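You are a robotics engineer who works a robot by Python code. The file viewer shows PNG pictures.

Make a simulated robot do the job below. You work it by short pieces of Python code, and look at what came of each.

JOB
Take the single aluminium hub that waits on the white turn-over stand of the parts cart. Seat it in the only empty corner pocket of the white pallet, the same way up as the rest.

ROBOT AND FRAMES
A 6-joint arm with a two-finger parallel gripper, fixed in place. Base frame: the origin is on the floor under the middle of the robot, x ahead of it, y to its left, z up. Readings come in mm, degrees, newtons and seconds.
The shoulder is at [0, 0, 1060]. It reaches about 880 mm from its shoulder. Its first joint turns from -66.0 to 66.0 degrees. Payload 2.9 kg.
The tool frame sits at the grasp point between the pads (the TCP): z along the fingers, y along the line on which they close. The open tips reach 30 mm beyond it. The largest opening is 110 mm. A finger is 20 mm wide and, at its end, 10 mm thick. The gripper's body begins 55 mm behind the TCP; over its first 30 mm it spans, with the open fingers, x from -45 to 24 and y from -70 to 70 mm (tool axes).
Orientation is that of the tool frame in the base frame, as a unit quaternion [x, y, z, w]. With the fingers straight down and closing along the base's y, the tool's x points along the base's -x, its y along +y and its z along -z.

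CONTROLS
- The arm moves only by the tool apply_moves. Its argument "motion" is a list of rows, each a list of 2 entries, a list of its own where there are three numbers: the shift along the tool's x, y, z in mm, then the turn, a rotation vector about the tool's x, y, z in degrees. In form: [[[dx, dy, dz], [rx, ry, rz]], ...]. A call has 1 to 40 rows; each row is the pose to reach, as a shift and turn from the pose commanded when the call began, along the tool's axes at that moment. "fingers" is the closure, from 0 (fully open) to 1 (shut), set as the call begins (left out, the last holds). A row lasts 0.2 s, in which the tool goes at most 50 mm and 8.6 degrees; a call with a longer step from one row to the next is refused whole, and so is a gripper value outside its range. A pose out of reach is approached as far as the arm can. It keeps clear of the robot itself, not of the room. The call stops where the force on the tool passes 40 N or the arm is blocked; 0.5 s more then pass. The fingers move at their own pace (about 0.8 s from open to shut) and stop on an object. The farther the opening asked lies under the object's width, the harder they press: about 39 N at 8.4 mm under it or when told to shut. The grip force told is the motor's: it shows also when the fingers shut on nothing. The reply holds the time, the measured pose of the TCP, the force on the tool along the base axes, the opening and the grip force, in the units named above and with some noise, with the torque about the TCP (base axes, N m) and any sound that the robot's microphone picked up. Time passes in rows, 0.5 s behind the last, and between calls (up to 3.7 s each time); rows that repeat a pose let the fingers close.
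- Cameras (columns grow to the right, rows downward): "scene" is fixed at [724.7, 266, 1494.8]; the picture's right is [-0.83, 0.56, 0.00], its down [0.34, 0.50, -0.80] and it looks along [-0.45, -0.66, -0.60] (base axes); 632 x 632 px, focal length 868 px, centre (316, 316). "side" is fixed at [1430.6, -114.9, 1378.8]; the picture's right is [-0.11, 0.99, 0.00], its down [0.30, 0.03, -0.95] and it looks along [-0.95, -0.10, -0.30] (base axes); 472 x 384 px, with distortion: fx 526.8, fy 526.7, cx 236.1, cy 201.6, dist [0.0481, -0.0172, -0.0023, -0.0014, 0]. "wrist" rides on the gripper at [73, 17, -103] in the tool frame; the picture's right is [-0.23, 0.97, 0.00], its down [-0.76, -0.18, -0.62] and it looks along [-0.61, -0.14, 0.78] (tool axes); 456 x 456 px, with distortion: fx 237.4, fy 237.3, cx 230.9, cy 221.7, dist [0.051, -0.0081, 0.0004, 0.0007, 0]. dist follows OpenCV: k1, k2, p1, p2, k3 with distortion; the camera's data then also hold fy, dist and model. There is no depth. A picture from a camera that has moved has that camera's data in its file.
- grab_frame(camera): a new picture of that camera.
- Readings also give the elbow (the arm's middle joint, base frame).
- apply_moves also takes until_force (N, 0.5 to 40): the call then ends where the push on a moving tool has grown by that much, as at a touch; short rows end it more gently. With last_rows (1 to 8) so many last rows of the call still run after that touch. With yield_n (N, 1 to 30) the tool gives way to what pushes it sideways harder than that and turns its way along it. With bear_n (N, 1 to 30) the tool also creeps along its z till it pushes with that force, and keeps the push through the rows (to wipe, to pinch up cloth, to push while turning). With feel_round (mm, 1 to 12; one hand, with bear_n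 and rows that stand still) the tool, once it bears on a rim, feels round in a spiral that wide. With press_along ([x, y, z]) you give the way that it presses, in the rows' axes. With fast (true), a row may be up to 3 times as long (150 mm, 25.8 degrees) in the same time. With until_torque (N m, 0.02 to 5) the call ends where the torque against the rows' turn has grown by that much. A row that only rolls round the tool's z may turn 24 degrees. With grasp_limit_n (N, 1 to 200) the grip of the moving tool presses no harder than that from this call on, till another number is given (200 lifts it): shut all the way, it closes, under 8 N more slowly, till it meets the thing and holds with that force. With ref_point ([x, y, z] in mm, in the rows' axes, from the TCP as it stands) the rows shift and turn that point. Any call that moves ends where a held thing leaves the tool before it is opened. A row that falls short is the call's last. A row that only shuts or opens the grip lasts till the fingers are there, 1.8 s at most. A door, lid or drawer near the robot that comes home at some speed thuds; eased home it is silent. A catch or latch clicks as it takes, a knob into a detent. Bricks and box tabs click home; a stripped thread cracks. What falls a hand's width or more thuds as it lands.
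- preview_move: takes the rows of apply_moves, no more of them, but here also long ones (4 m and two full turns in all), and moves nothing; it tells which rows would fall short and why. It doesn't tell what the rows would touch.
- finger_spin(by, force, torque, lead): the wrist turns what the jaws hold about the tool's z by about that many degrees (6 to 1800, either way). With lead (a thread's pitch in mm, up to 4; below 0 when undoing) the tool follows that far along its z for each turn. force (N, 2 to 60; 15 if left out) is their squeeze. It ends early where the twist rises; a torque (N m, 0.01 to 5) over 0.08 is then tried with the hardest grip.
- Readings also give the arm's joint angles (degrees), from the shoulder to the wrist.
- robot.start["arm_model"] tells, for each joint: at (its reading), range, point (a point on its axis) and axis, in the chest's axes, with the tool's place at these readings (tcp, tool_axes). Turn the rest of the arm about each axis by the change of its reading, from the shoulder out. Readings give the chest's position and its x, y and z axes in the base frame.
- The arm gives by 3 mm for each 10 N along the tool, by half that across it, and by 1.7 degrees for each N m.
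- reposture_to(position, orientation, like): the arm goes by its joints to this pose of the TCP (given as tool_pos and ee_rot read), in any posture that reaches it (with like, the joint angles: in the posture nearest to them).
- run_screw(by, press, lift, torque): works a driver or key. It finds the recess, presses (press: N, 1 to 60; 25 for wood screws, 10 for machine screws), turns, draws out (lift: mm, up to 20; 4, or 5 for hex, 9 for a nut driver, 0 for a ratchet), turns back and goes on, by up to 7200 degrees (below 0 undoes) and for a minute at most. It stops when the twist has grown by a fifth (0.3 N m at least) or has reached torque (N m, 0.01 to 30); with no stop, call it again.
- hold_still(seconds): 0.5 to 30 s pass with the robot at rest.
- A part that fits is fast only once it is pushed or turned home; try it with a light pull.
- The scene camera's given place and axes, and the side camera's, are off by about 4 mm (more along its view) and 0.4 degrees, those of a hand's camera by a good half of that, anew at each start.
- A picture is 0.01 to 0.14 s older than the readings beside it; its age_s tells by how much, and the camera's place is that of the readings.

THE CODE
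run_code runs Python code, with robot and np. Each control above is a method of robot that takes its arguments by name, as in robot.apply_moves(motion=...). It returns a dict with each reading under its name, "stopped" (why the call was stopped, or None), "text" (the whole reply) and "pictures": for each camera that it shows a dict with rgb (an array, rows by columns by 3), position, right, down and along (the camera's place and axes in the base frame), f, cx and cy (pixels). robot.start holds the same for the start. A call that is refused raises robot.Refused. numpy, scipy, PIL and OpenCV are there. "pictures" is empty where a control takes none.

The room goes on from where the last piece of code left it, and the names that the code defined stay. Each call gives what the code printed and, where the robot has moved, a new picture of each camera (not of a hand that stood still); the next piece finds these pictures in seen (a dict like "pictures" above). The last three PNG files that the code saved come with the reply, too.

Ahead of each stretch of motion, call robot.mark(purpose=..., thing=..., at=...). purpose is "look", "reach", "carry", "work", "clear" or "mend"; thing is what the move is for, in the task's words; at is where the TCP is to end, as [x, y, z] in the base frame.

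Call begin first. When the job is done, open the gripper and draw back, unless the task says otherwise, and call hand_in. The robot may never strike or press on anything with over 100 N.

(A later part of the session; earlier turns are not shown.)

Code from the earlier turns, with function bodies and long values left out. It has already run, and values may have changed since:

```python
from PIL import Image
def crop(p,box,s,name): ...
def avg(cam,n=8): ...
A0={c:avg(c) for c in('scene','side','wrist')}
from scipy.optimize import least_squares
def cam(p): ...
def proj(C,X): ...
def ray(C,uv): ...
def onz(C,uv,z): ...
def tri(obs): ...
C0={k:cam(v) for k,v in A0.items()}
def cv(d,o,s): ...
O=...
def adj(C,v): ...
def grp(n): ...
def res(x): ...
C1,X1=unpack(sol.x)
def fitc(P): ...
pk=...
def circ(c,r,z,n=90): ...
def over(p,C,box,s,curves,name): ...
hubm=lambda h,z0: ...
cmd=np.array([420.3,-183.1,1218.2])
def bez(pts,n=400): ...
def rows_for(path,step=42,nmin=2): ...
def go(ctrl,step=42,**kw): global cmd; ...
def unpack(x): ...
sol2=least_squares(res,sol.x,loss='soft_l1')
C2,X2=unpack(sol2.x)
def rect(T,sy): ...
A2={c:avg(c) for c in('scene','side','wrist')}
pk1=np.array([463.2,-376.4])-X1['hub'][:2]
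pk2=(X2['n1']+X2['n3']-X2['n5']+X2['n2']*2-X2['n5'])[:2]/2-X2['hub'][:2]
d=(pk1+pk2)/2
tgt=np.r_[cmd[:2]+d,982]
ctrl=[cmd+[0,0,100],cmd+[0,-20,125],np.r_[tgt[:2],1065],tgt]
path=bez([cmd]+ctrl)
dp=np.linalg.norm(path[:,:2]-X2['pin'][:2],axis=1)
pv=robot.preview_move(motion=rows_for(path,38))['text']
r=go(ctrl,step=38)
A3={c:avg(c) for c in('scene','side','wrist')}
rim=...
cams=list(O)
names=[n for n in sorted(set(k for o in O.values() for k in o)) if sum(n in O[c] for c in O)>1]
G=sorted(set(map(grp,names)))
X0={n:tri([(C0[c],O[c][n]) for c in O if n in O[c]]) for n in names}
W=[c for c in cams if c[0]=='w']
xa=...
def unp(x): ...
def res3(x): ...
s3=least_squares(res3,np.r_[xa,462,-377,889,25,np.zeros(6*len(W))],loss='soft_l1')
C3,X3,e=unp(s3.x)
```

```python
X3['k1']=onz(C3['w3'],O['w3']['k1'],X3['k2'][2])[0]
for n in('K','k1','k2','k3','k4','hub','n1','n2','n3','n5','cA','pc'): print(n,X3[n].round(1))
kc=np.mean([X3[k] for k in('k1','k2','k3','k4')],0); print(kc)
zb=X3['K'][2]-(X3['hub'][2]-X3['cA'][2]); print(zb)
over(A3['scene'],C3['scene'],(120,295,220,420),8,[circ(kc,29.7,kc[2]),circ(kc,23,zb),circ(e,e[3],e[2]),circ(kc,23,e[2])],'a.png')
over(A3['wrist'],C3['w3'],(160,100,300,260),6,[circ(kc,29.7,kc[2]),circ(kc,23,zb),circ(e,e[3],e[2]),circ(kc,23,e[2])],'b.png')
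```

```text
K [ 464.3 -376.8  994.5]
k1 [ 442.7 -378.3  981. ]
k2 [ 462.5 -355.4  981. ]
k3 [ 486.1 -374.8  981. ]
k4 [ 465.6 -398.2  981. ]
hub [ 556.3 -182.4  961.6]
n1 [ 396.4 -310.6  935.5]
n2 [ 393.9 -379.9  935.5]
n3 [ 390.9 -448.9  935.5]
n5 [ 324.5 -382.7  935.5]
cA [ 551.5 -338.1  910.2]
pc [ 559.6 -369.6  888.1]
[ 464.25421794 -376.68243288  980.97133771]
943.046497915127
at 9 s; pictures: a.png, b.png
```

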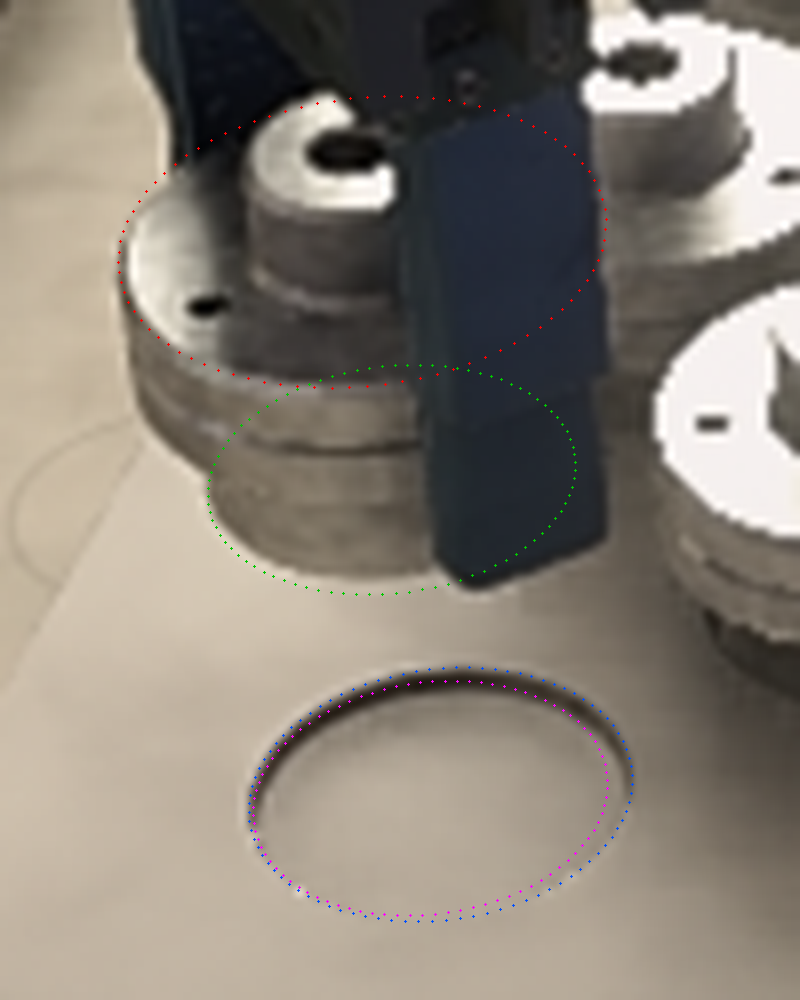

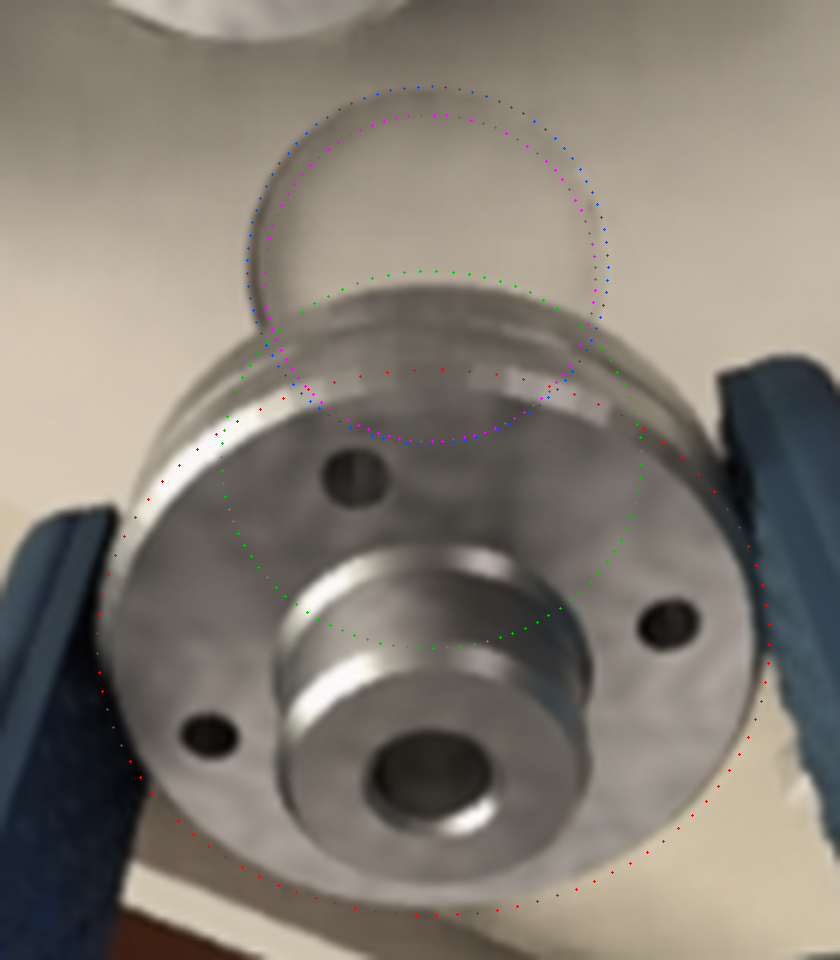

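```python
robot.mark(purpose='carry',thing='aluminium hub into the empty corner pocket of the pallet',at=[461.2,-376.9,923.5])
r=go([cmd+[-1.4,0,-20],cmd+[-1.4,0,-50]],step=22)
r=robot.apply_moves(motion=[[[0,0,z],[0,0,0]] for z in (2,4,5.5,7,8,9,10,11,12,13)],until_force=6); print(r['text'])
A4={c:avg(c) for c in('scene','side','wrist')}
zt=X3['n1'][2]; cur=[circ(e,12.5,zt),circ(e,29.7,zt-13.5),circ(e,e[3],e[2])]
over(A4['scene'],C3['scene'],(120,320,220,420),9,cur,'a.png'); over(A4['side'],C3['side'],(130,240,215,300),12,cur,'b.png'); crop(A4['wrist'],(0,0,456,300),3,'c.png')
```

```text
t: 9.7
tool_pos: [461.1, -378.3, 933.2]
ee_rot: [-0.001, 1.0, 0.0, -0.001]
ft_force: [0.0, 0.9, -1.5]
ft_torque: [-0.02, -0.01, 0.0]
width: 59.4
finger_force: 35.1
joint angles: [39.4, 52.4, 0.0, 66.6, 0.0, 60.9, -39.4]
elbow: [238.7, -195.4, 1260.1]
joints allow a turn about the tool's z of: [210.0, -130.0]
chest position: [0.4, -0.0, 1059.2]
chest axes: [[1.0, 0.0, 0.0], [0.0, 1.0, 0.0], [0.0, 0.0, 1.0]]
t: 12.2
tool_pos: [461.2, -376.3, 923.6]
ee_rot: [-0.001, 1.0, 0.0, -0.001]
ft_force: [0.1, 0.4, -2.2]
ft_torque: [-0.03, 0.02, 0.05]
width: 59.4
finger_force: 35.1
joint angles: [39.2, 53.1, 0.0, 67.2, 0.0, 59.8, -39.3]
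elbow: [239.5, -199.2, 1257.8]
joints allow a turn about the tool's z of: [210.0, -130.0]
chest position: [0.4, -0.0, 1059.2]
chest axes: [[1.0, 0.0, 0.0], [0.0, 1.0, 0.0], [0.0, 0.0, 1.0]]
stopped in row 10: the force on the tool changed by as much as was asked; the commanded pose now lies on the row's line, as far along as the tool got
at 12 s; pictures: scene, wrist, side, a.png, b.png, c.png
```

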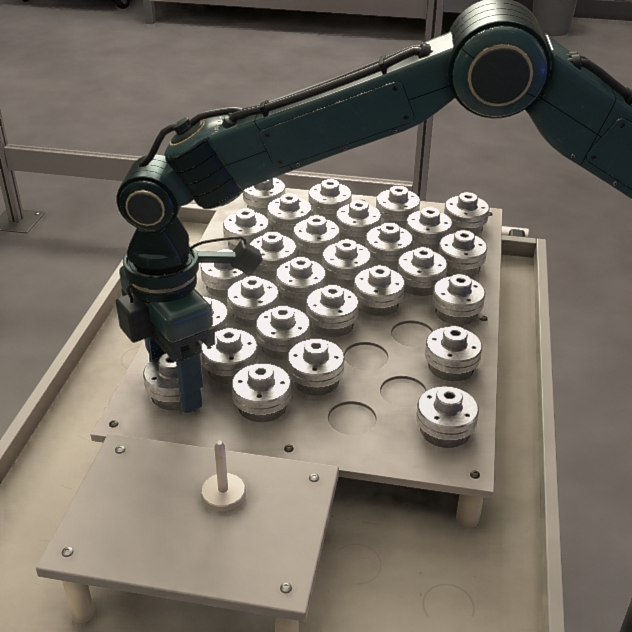

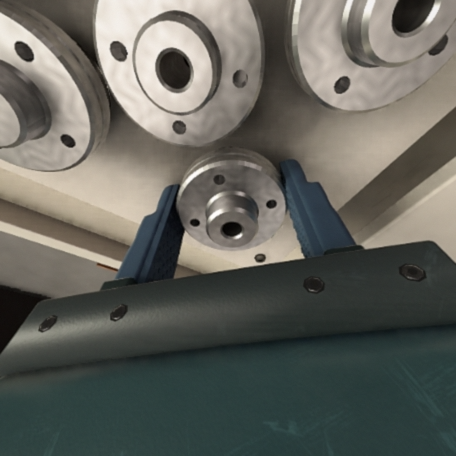

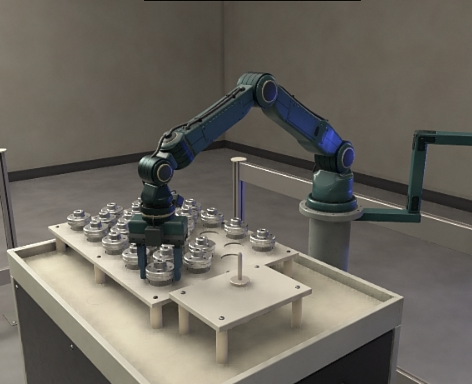

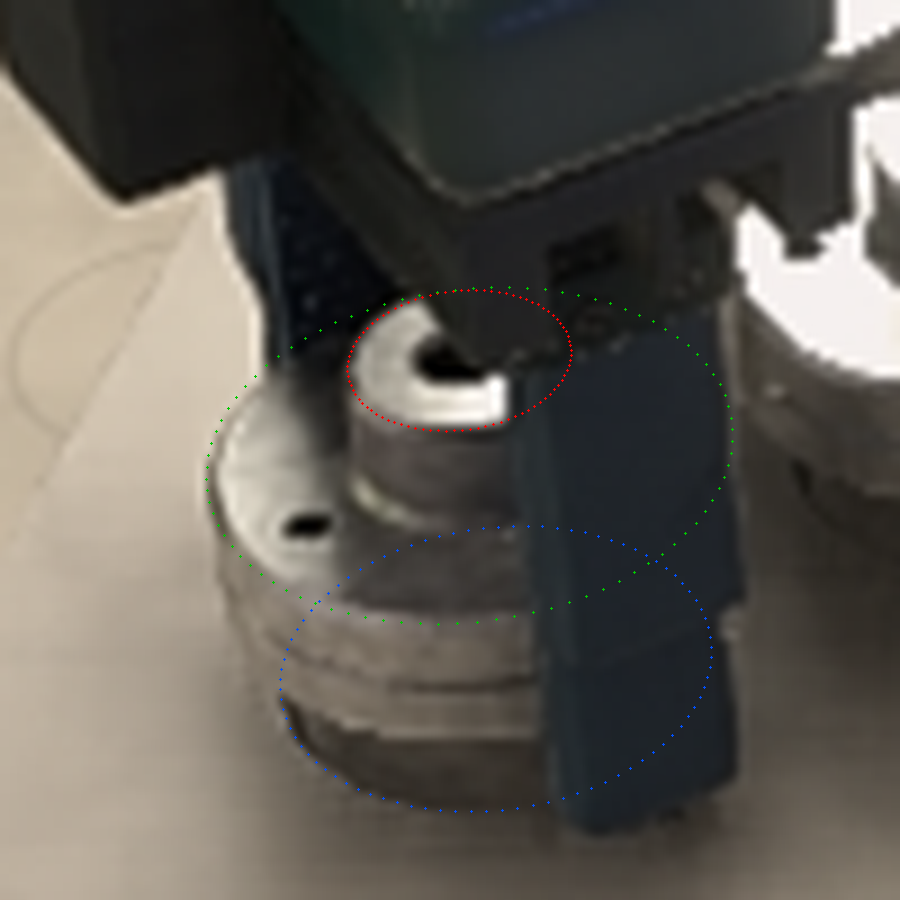

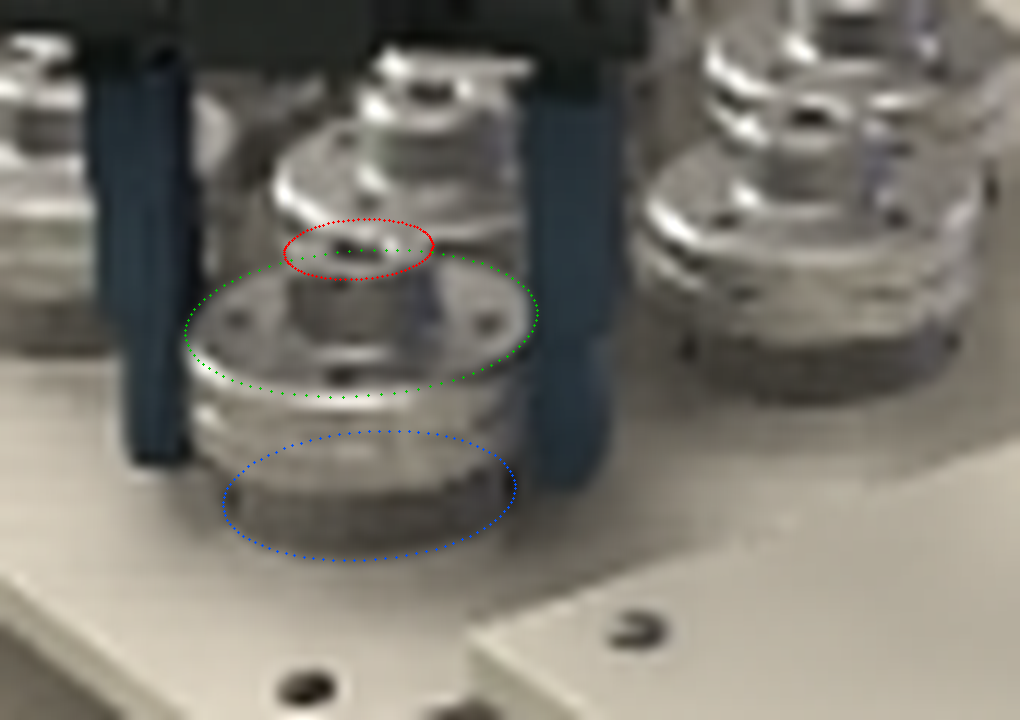

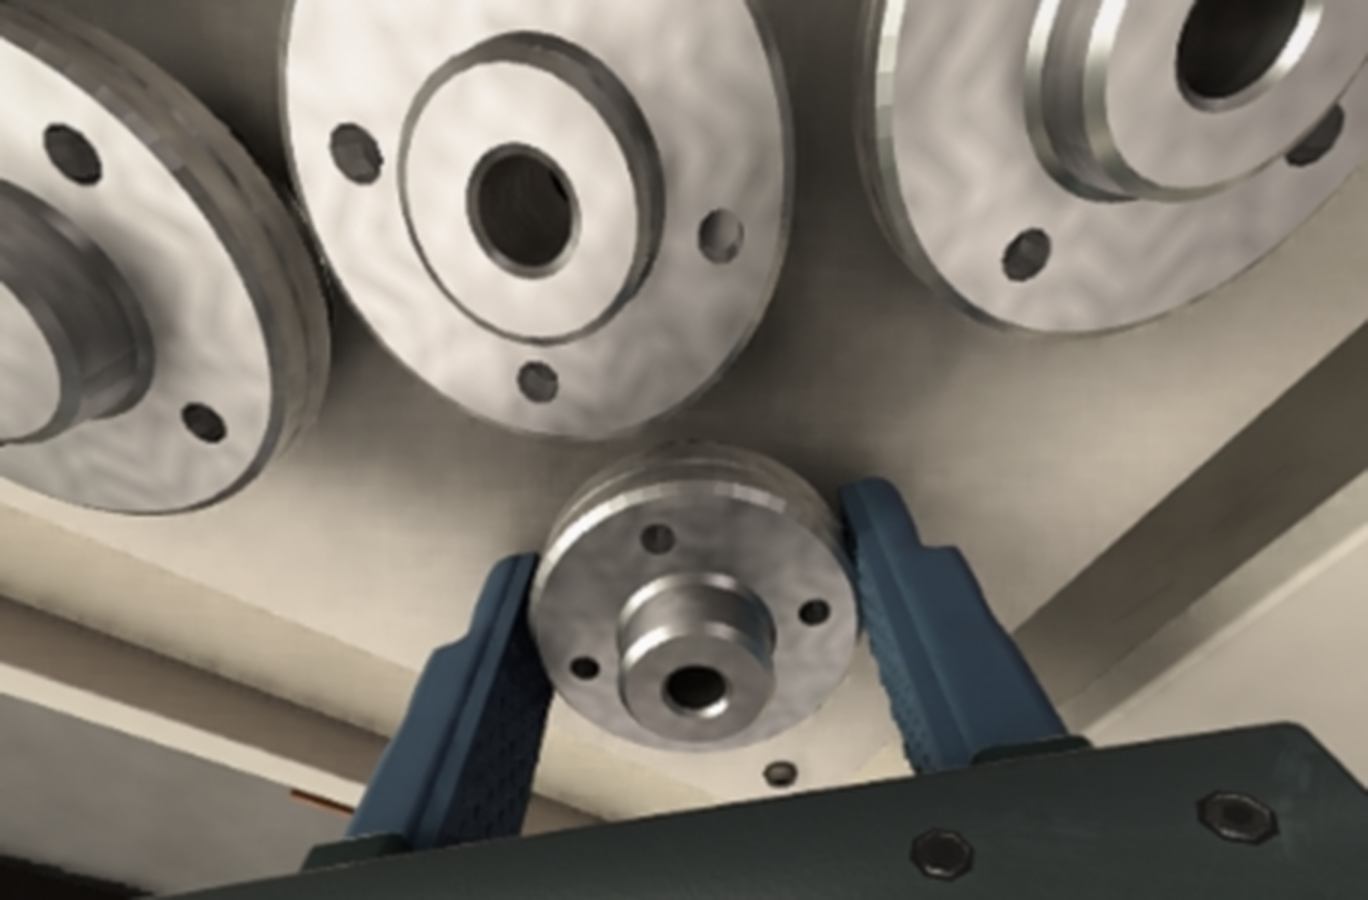

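```python
cmd=np.array([461.2,-376.8,923.5])
robot.mark(purpose='clear',thing='aluminium hub seated in the corner pocket',at=[461.2,-376.8,1083.5])
r=robot.apply_moves(motion=[[[0,0,0],[0,0,0]]],fingers=0.0); print(r['text'])
assert r['width']>80
r=go([cmd+[0,0,160]],step=42)
A5={c:avg(c) for c in('scene','side','wrist')}
over(A5['scene'],C3['scene'],(120,320,300,430),6,cur,'a.png'); over(A5['side'],C3['side'],(115,235,220,300),11,cur,'b.png')
Image.fromarray((np.abs(A5['scene']['rgbf']-A0['scene']['rgbf'])*3).clip(0,255).astype(np.uint8)).save('c.png')
```

```text
t: 13.2
tool_pos: [461.2, -376.3, 923.7]
ee_rot: [-0.001, 1.0, 0.0, -0.001]
ft_force: [0.4, -1.5, 0.3]
mean force: [0.13, 0.18, -0.58]
ft_torque: [-0.02, 0.0, 0.03]
width: 109.8
finger_force: 0.1
joint angles: [39.2, 53.0, 0.0, 67.3, 0.0, 59.7, -39.3]
elbow: [241.1, -200.1, 1258.4]
joints allow a turn about the tool's z of: [210.0, -130.0]
chest position: [0.4, -0.0, 1059.2]
chest axes: [[1.0, 0.0, 0.0], [0.0, 1.0, 0.0], [0.0, 0.0, 1.0]]
t: 14.8
tool_pos: [460.8, -376.8, 1083.4]
ee_rot: [-0.001, 1.0, 0.0, 0.0]
ft_force: [0.7, 0.7, 0.5]
ft_torque: [-0.01, 0.0, 0.01]
width: 109.8
finger_force: 0.1
joint angles: [39.4, 45.1, 0.0, 52.7, -0.1, 82.2, -39.3]
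elbow: [217.4, -179.7, 1296.8]
joints allow a turn about the tool's z of: [210.0, -130.0]
chest position: [0.4, -0.0, 1059.2]
chest axes: [[1.0, 0.0, 0.0], [0.0, 1.0, 0.0], [0.0, 0.0, 1.0]]
at 15 s; pictures: scene, wrist, side, a.png, b.png, c.png
```

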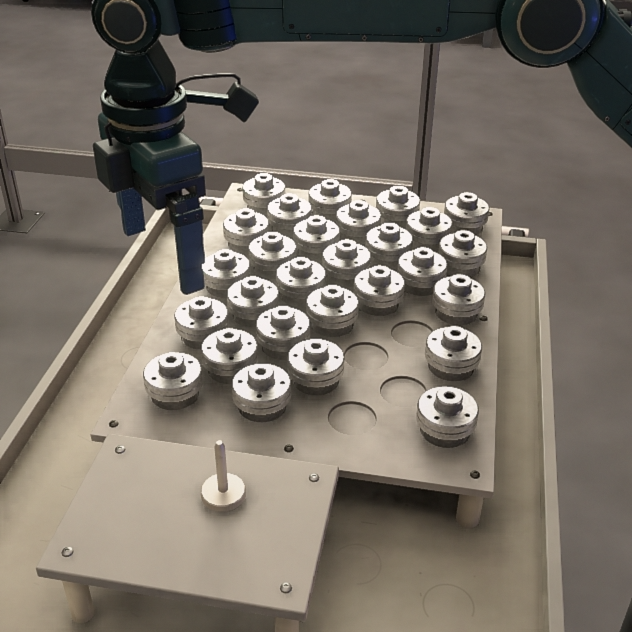

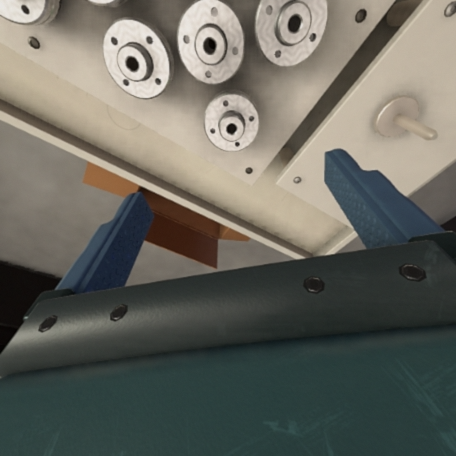

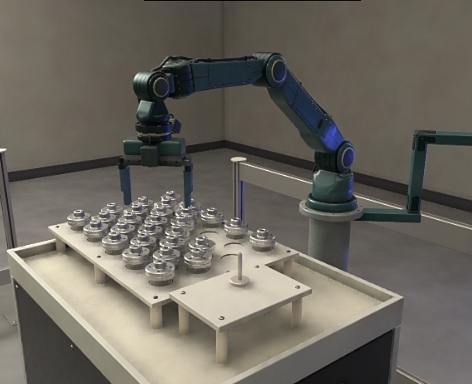

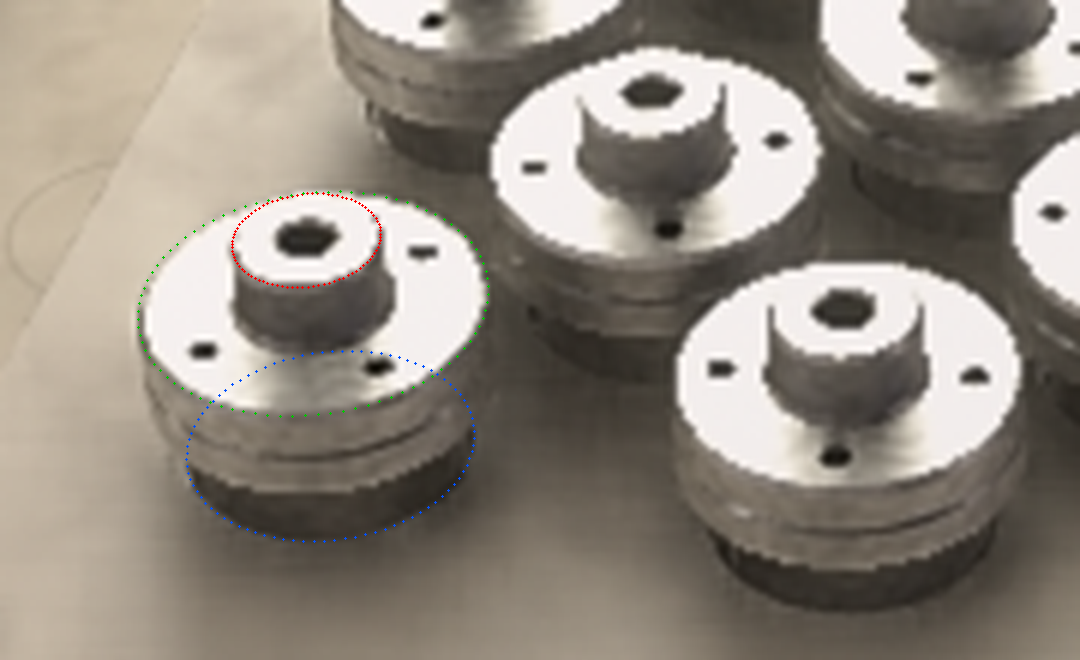

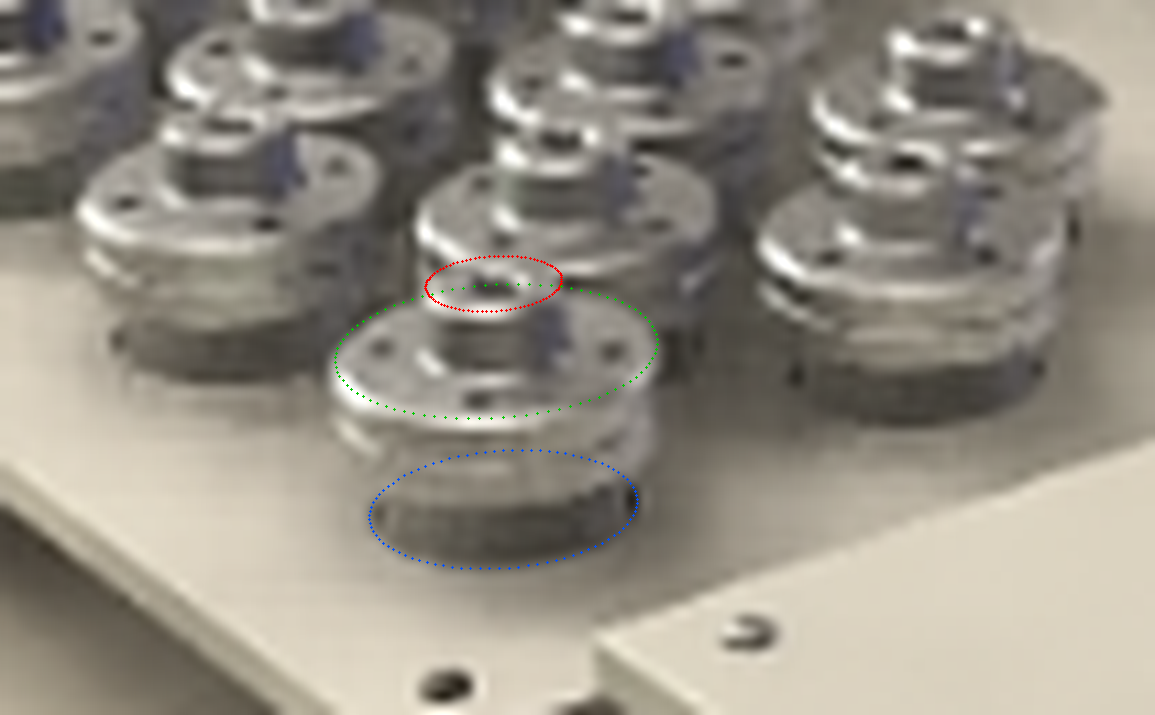

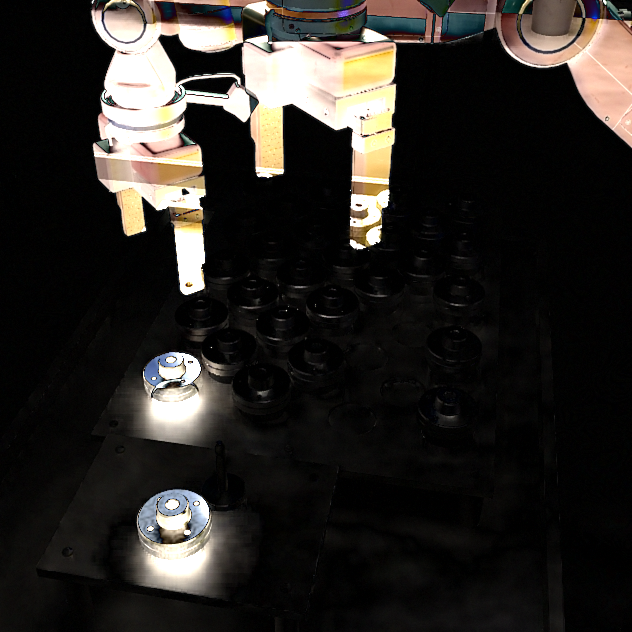

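Request:
hand_in()

```text
Handed in.
```

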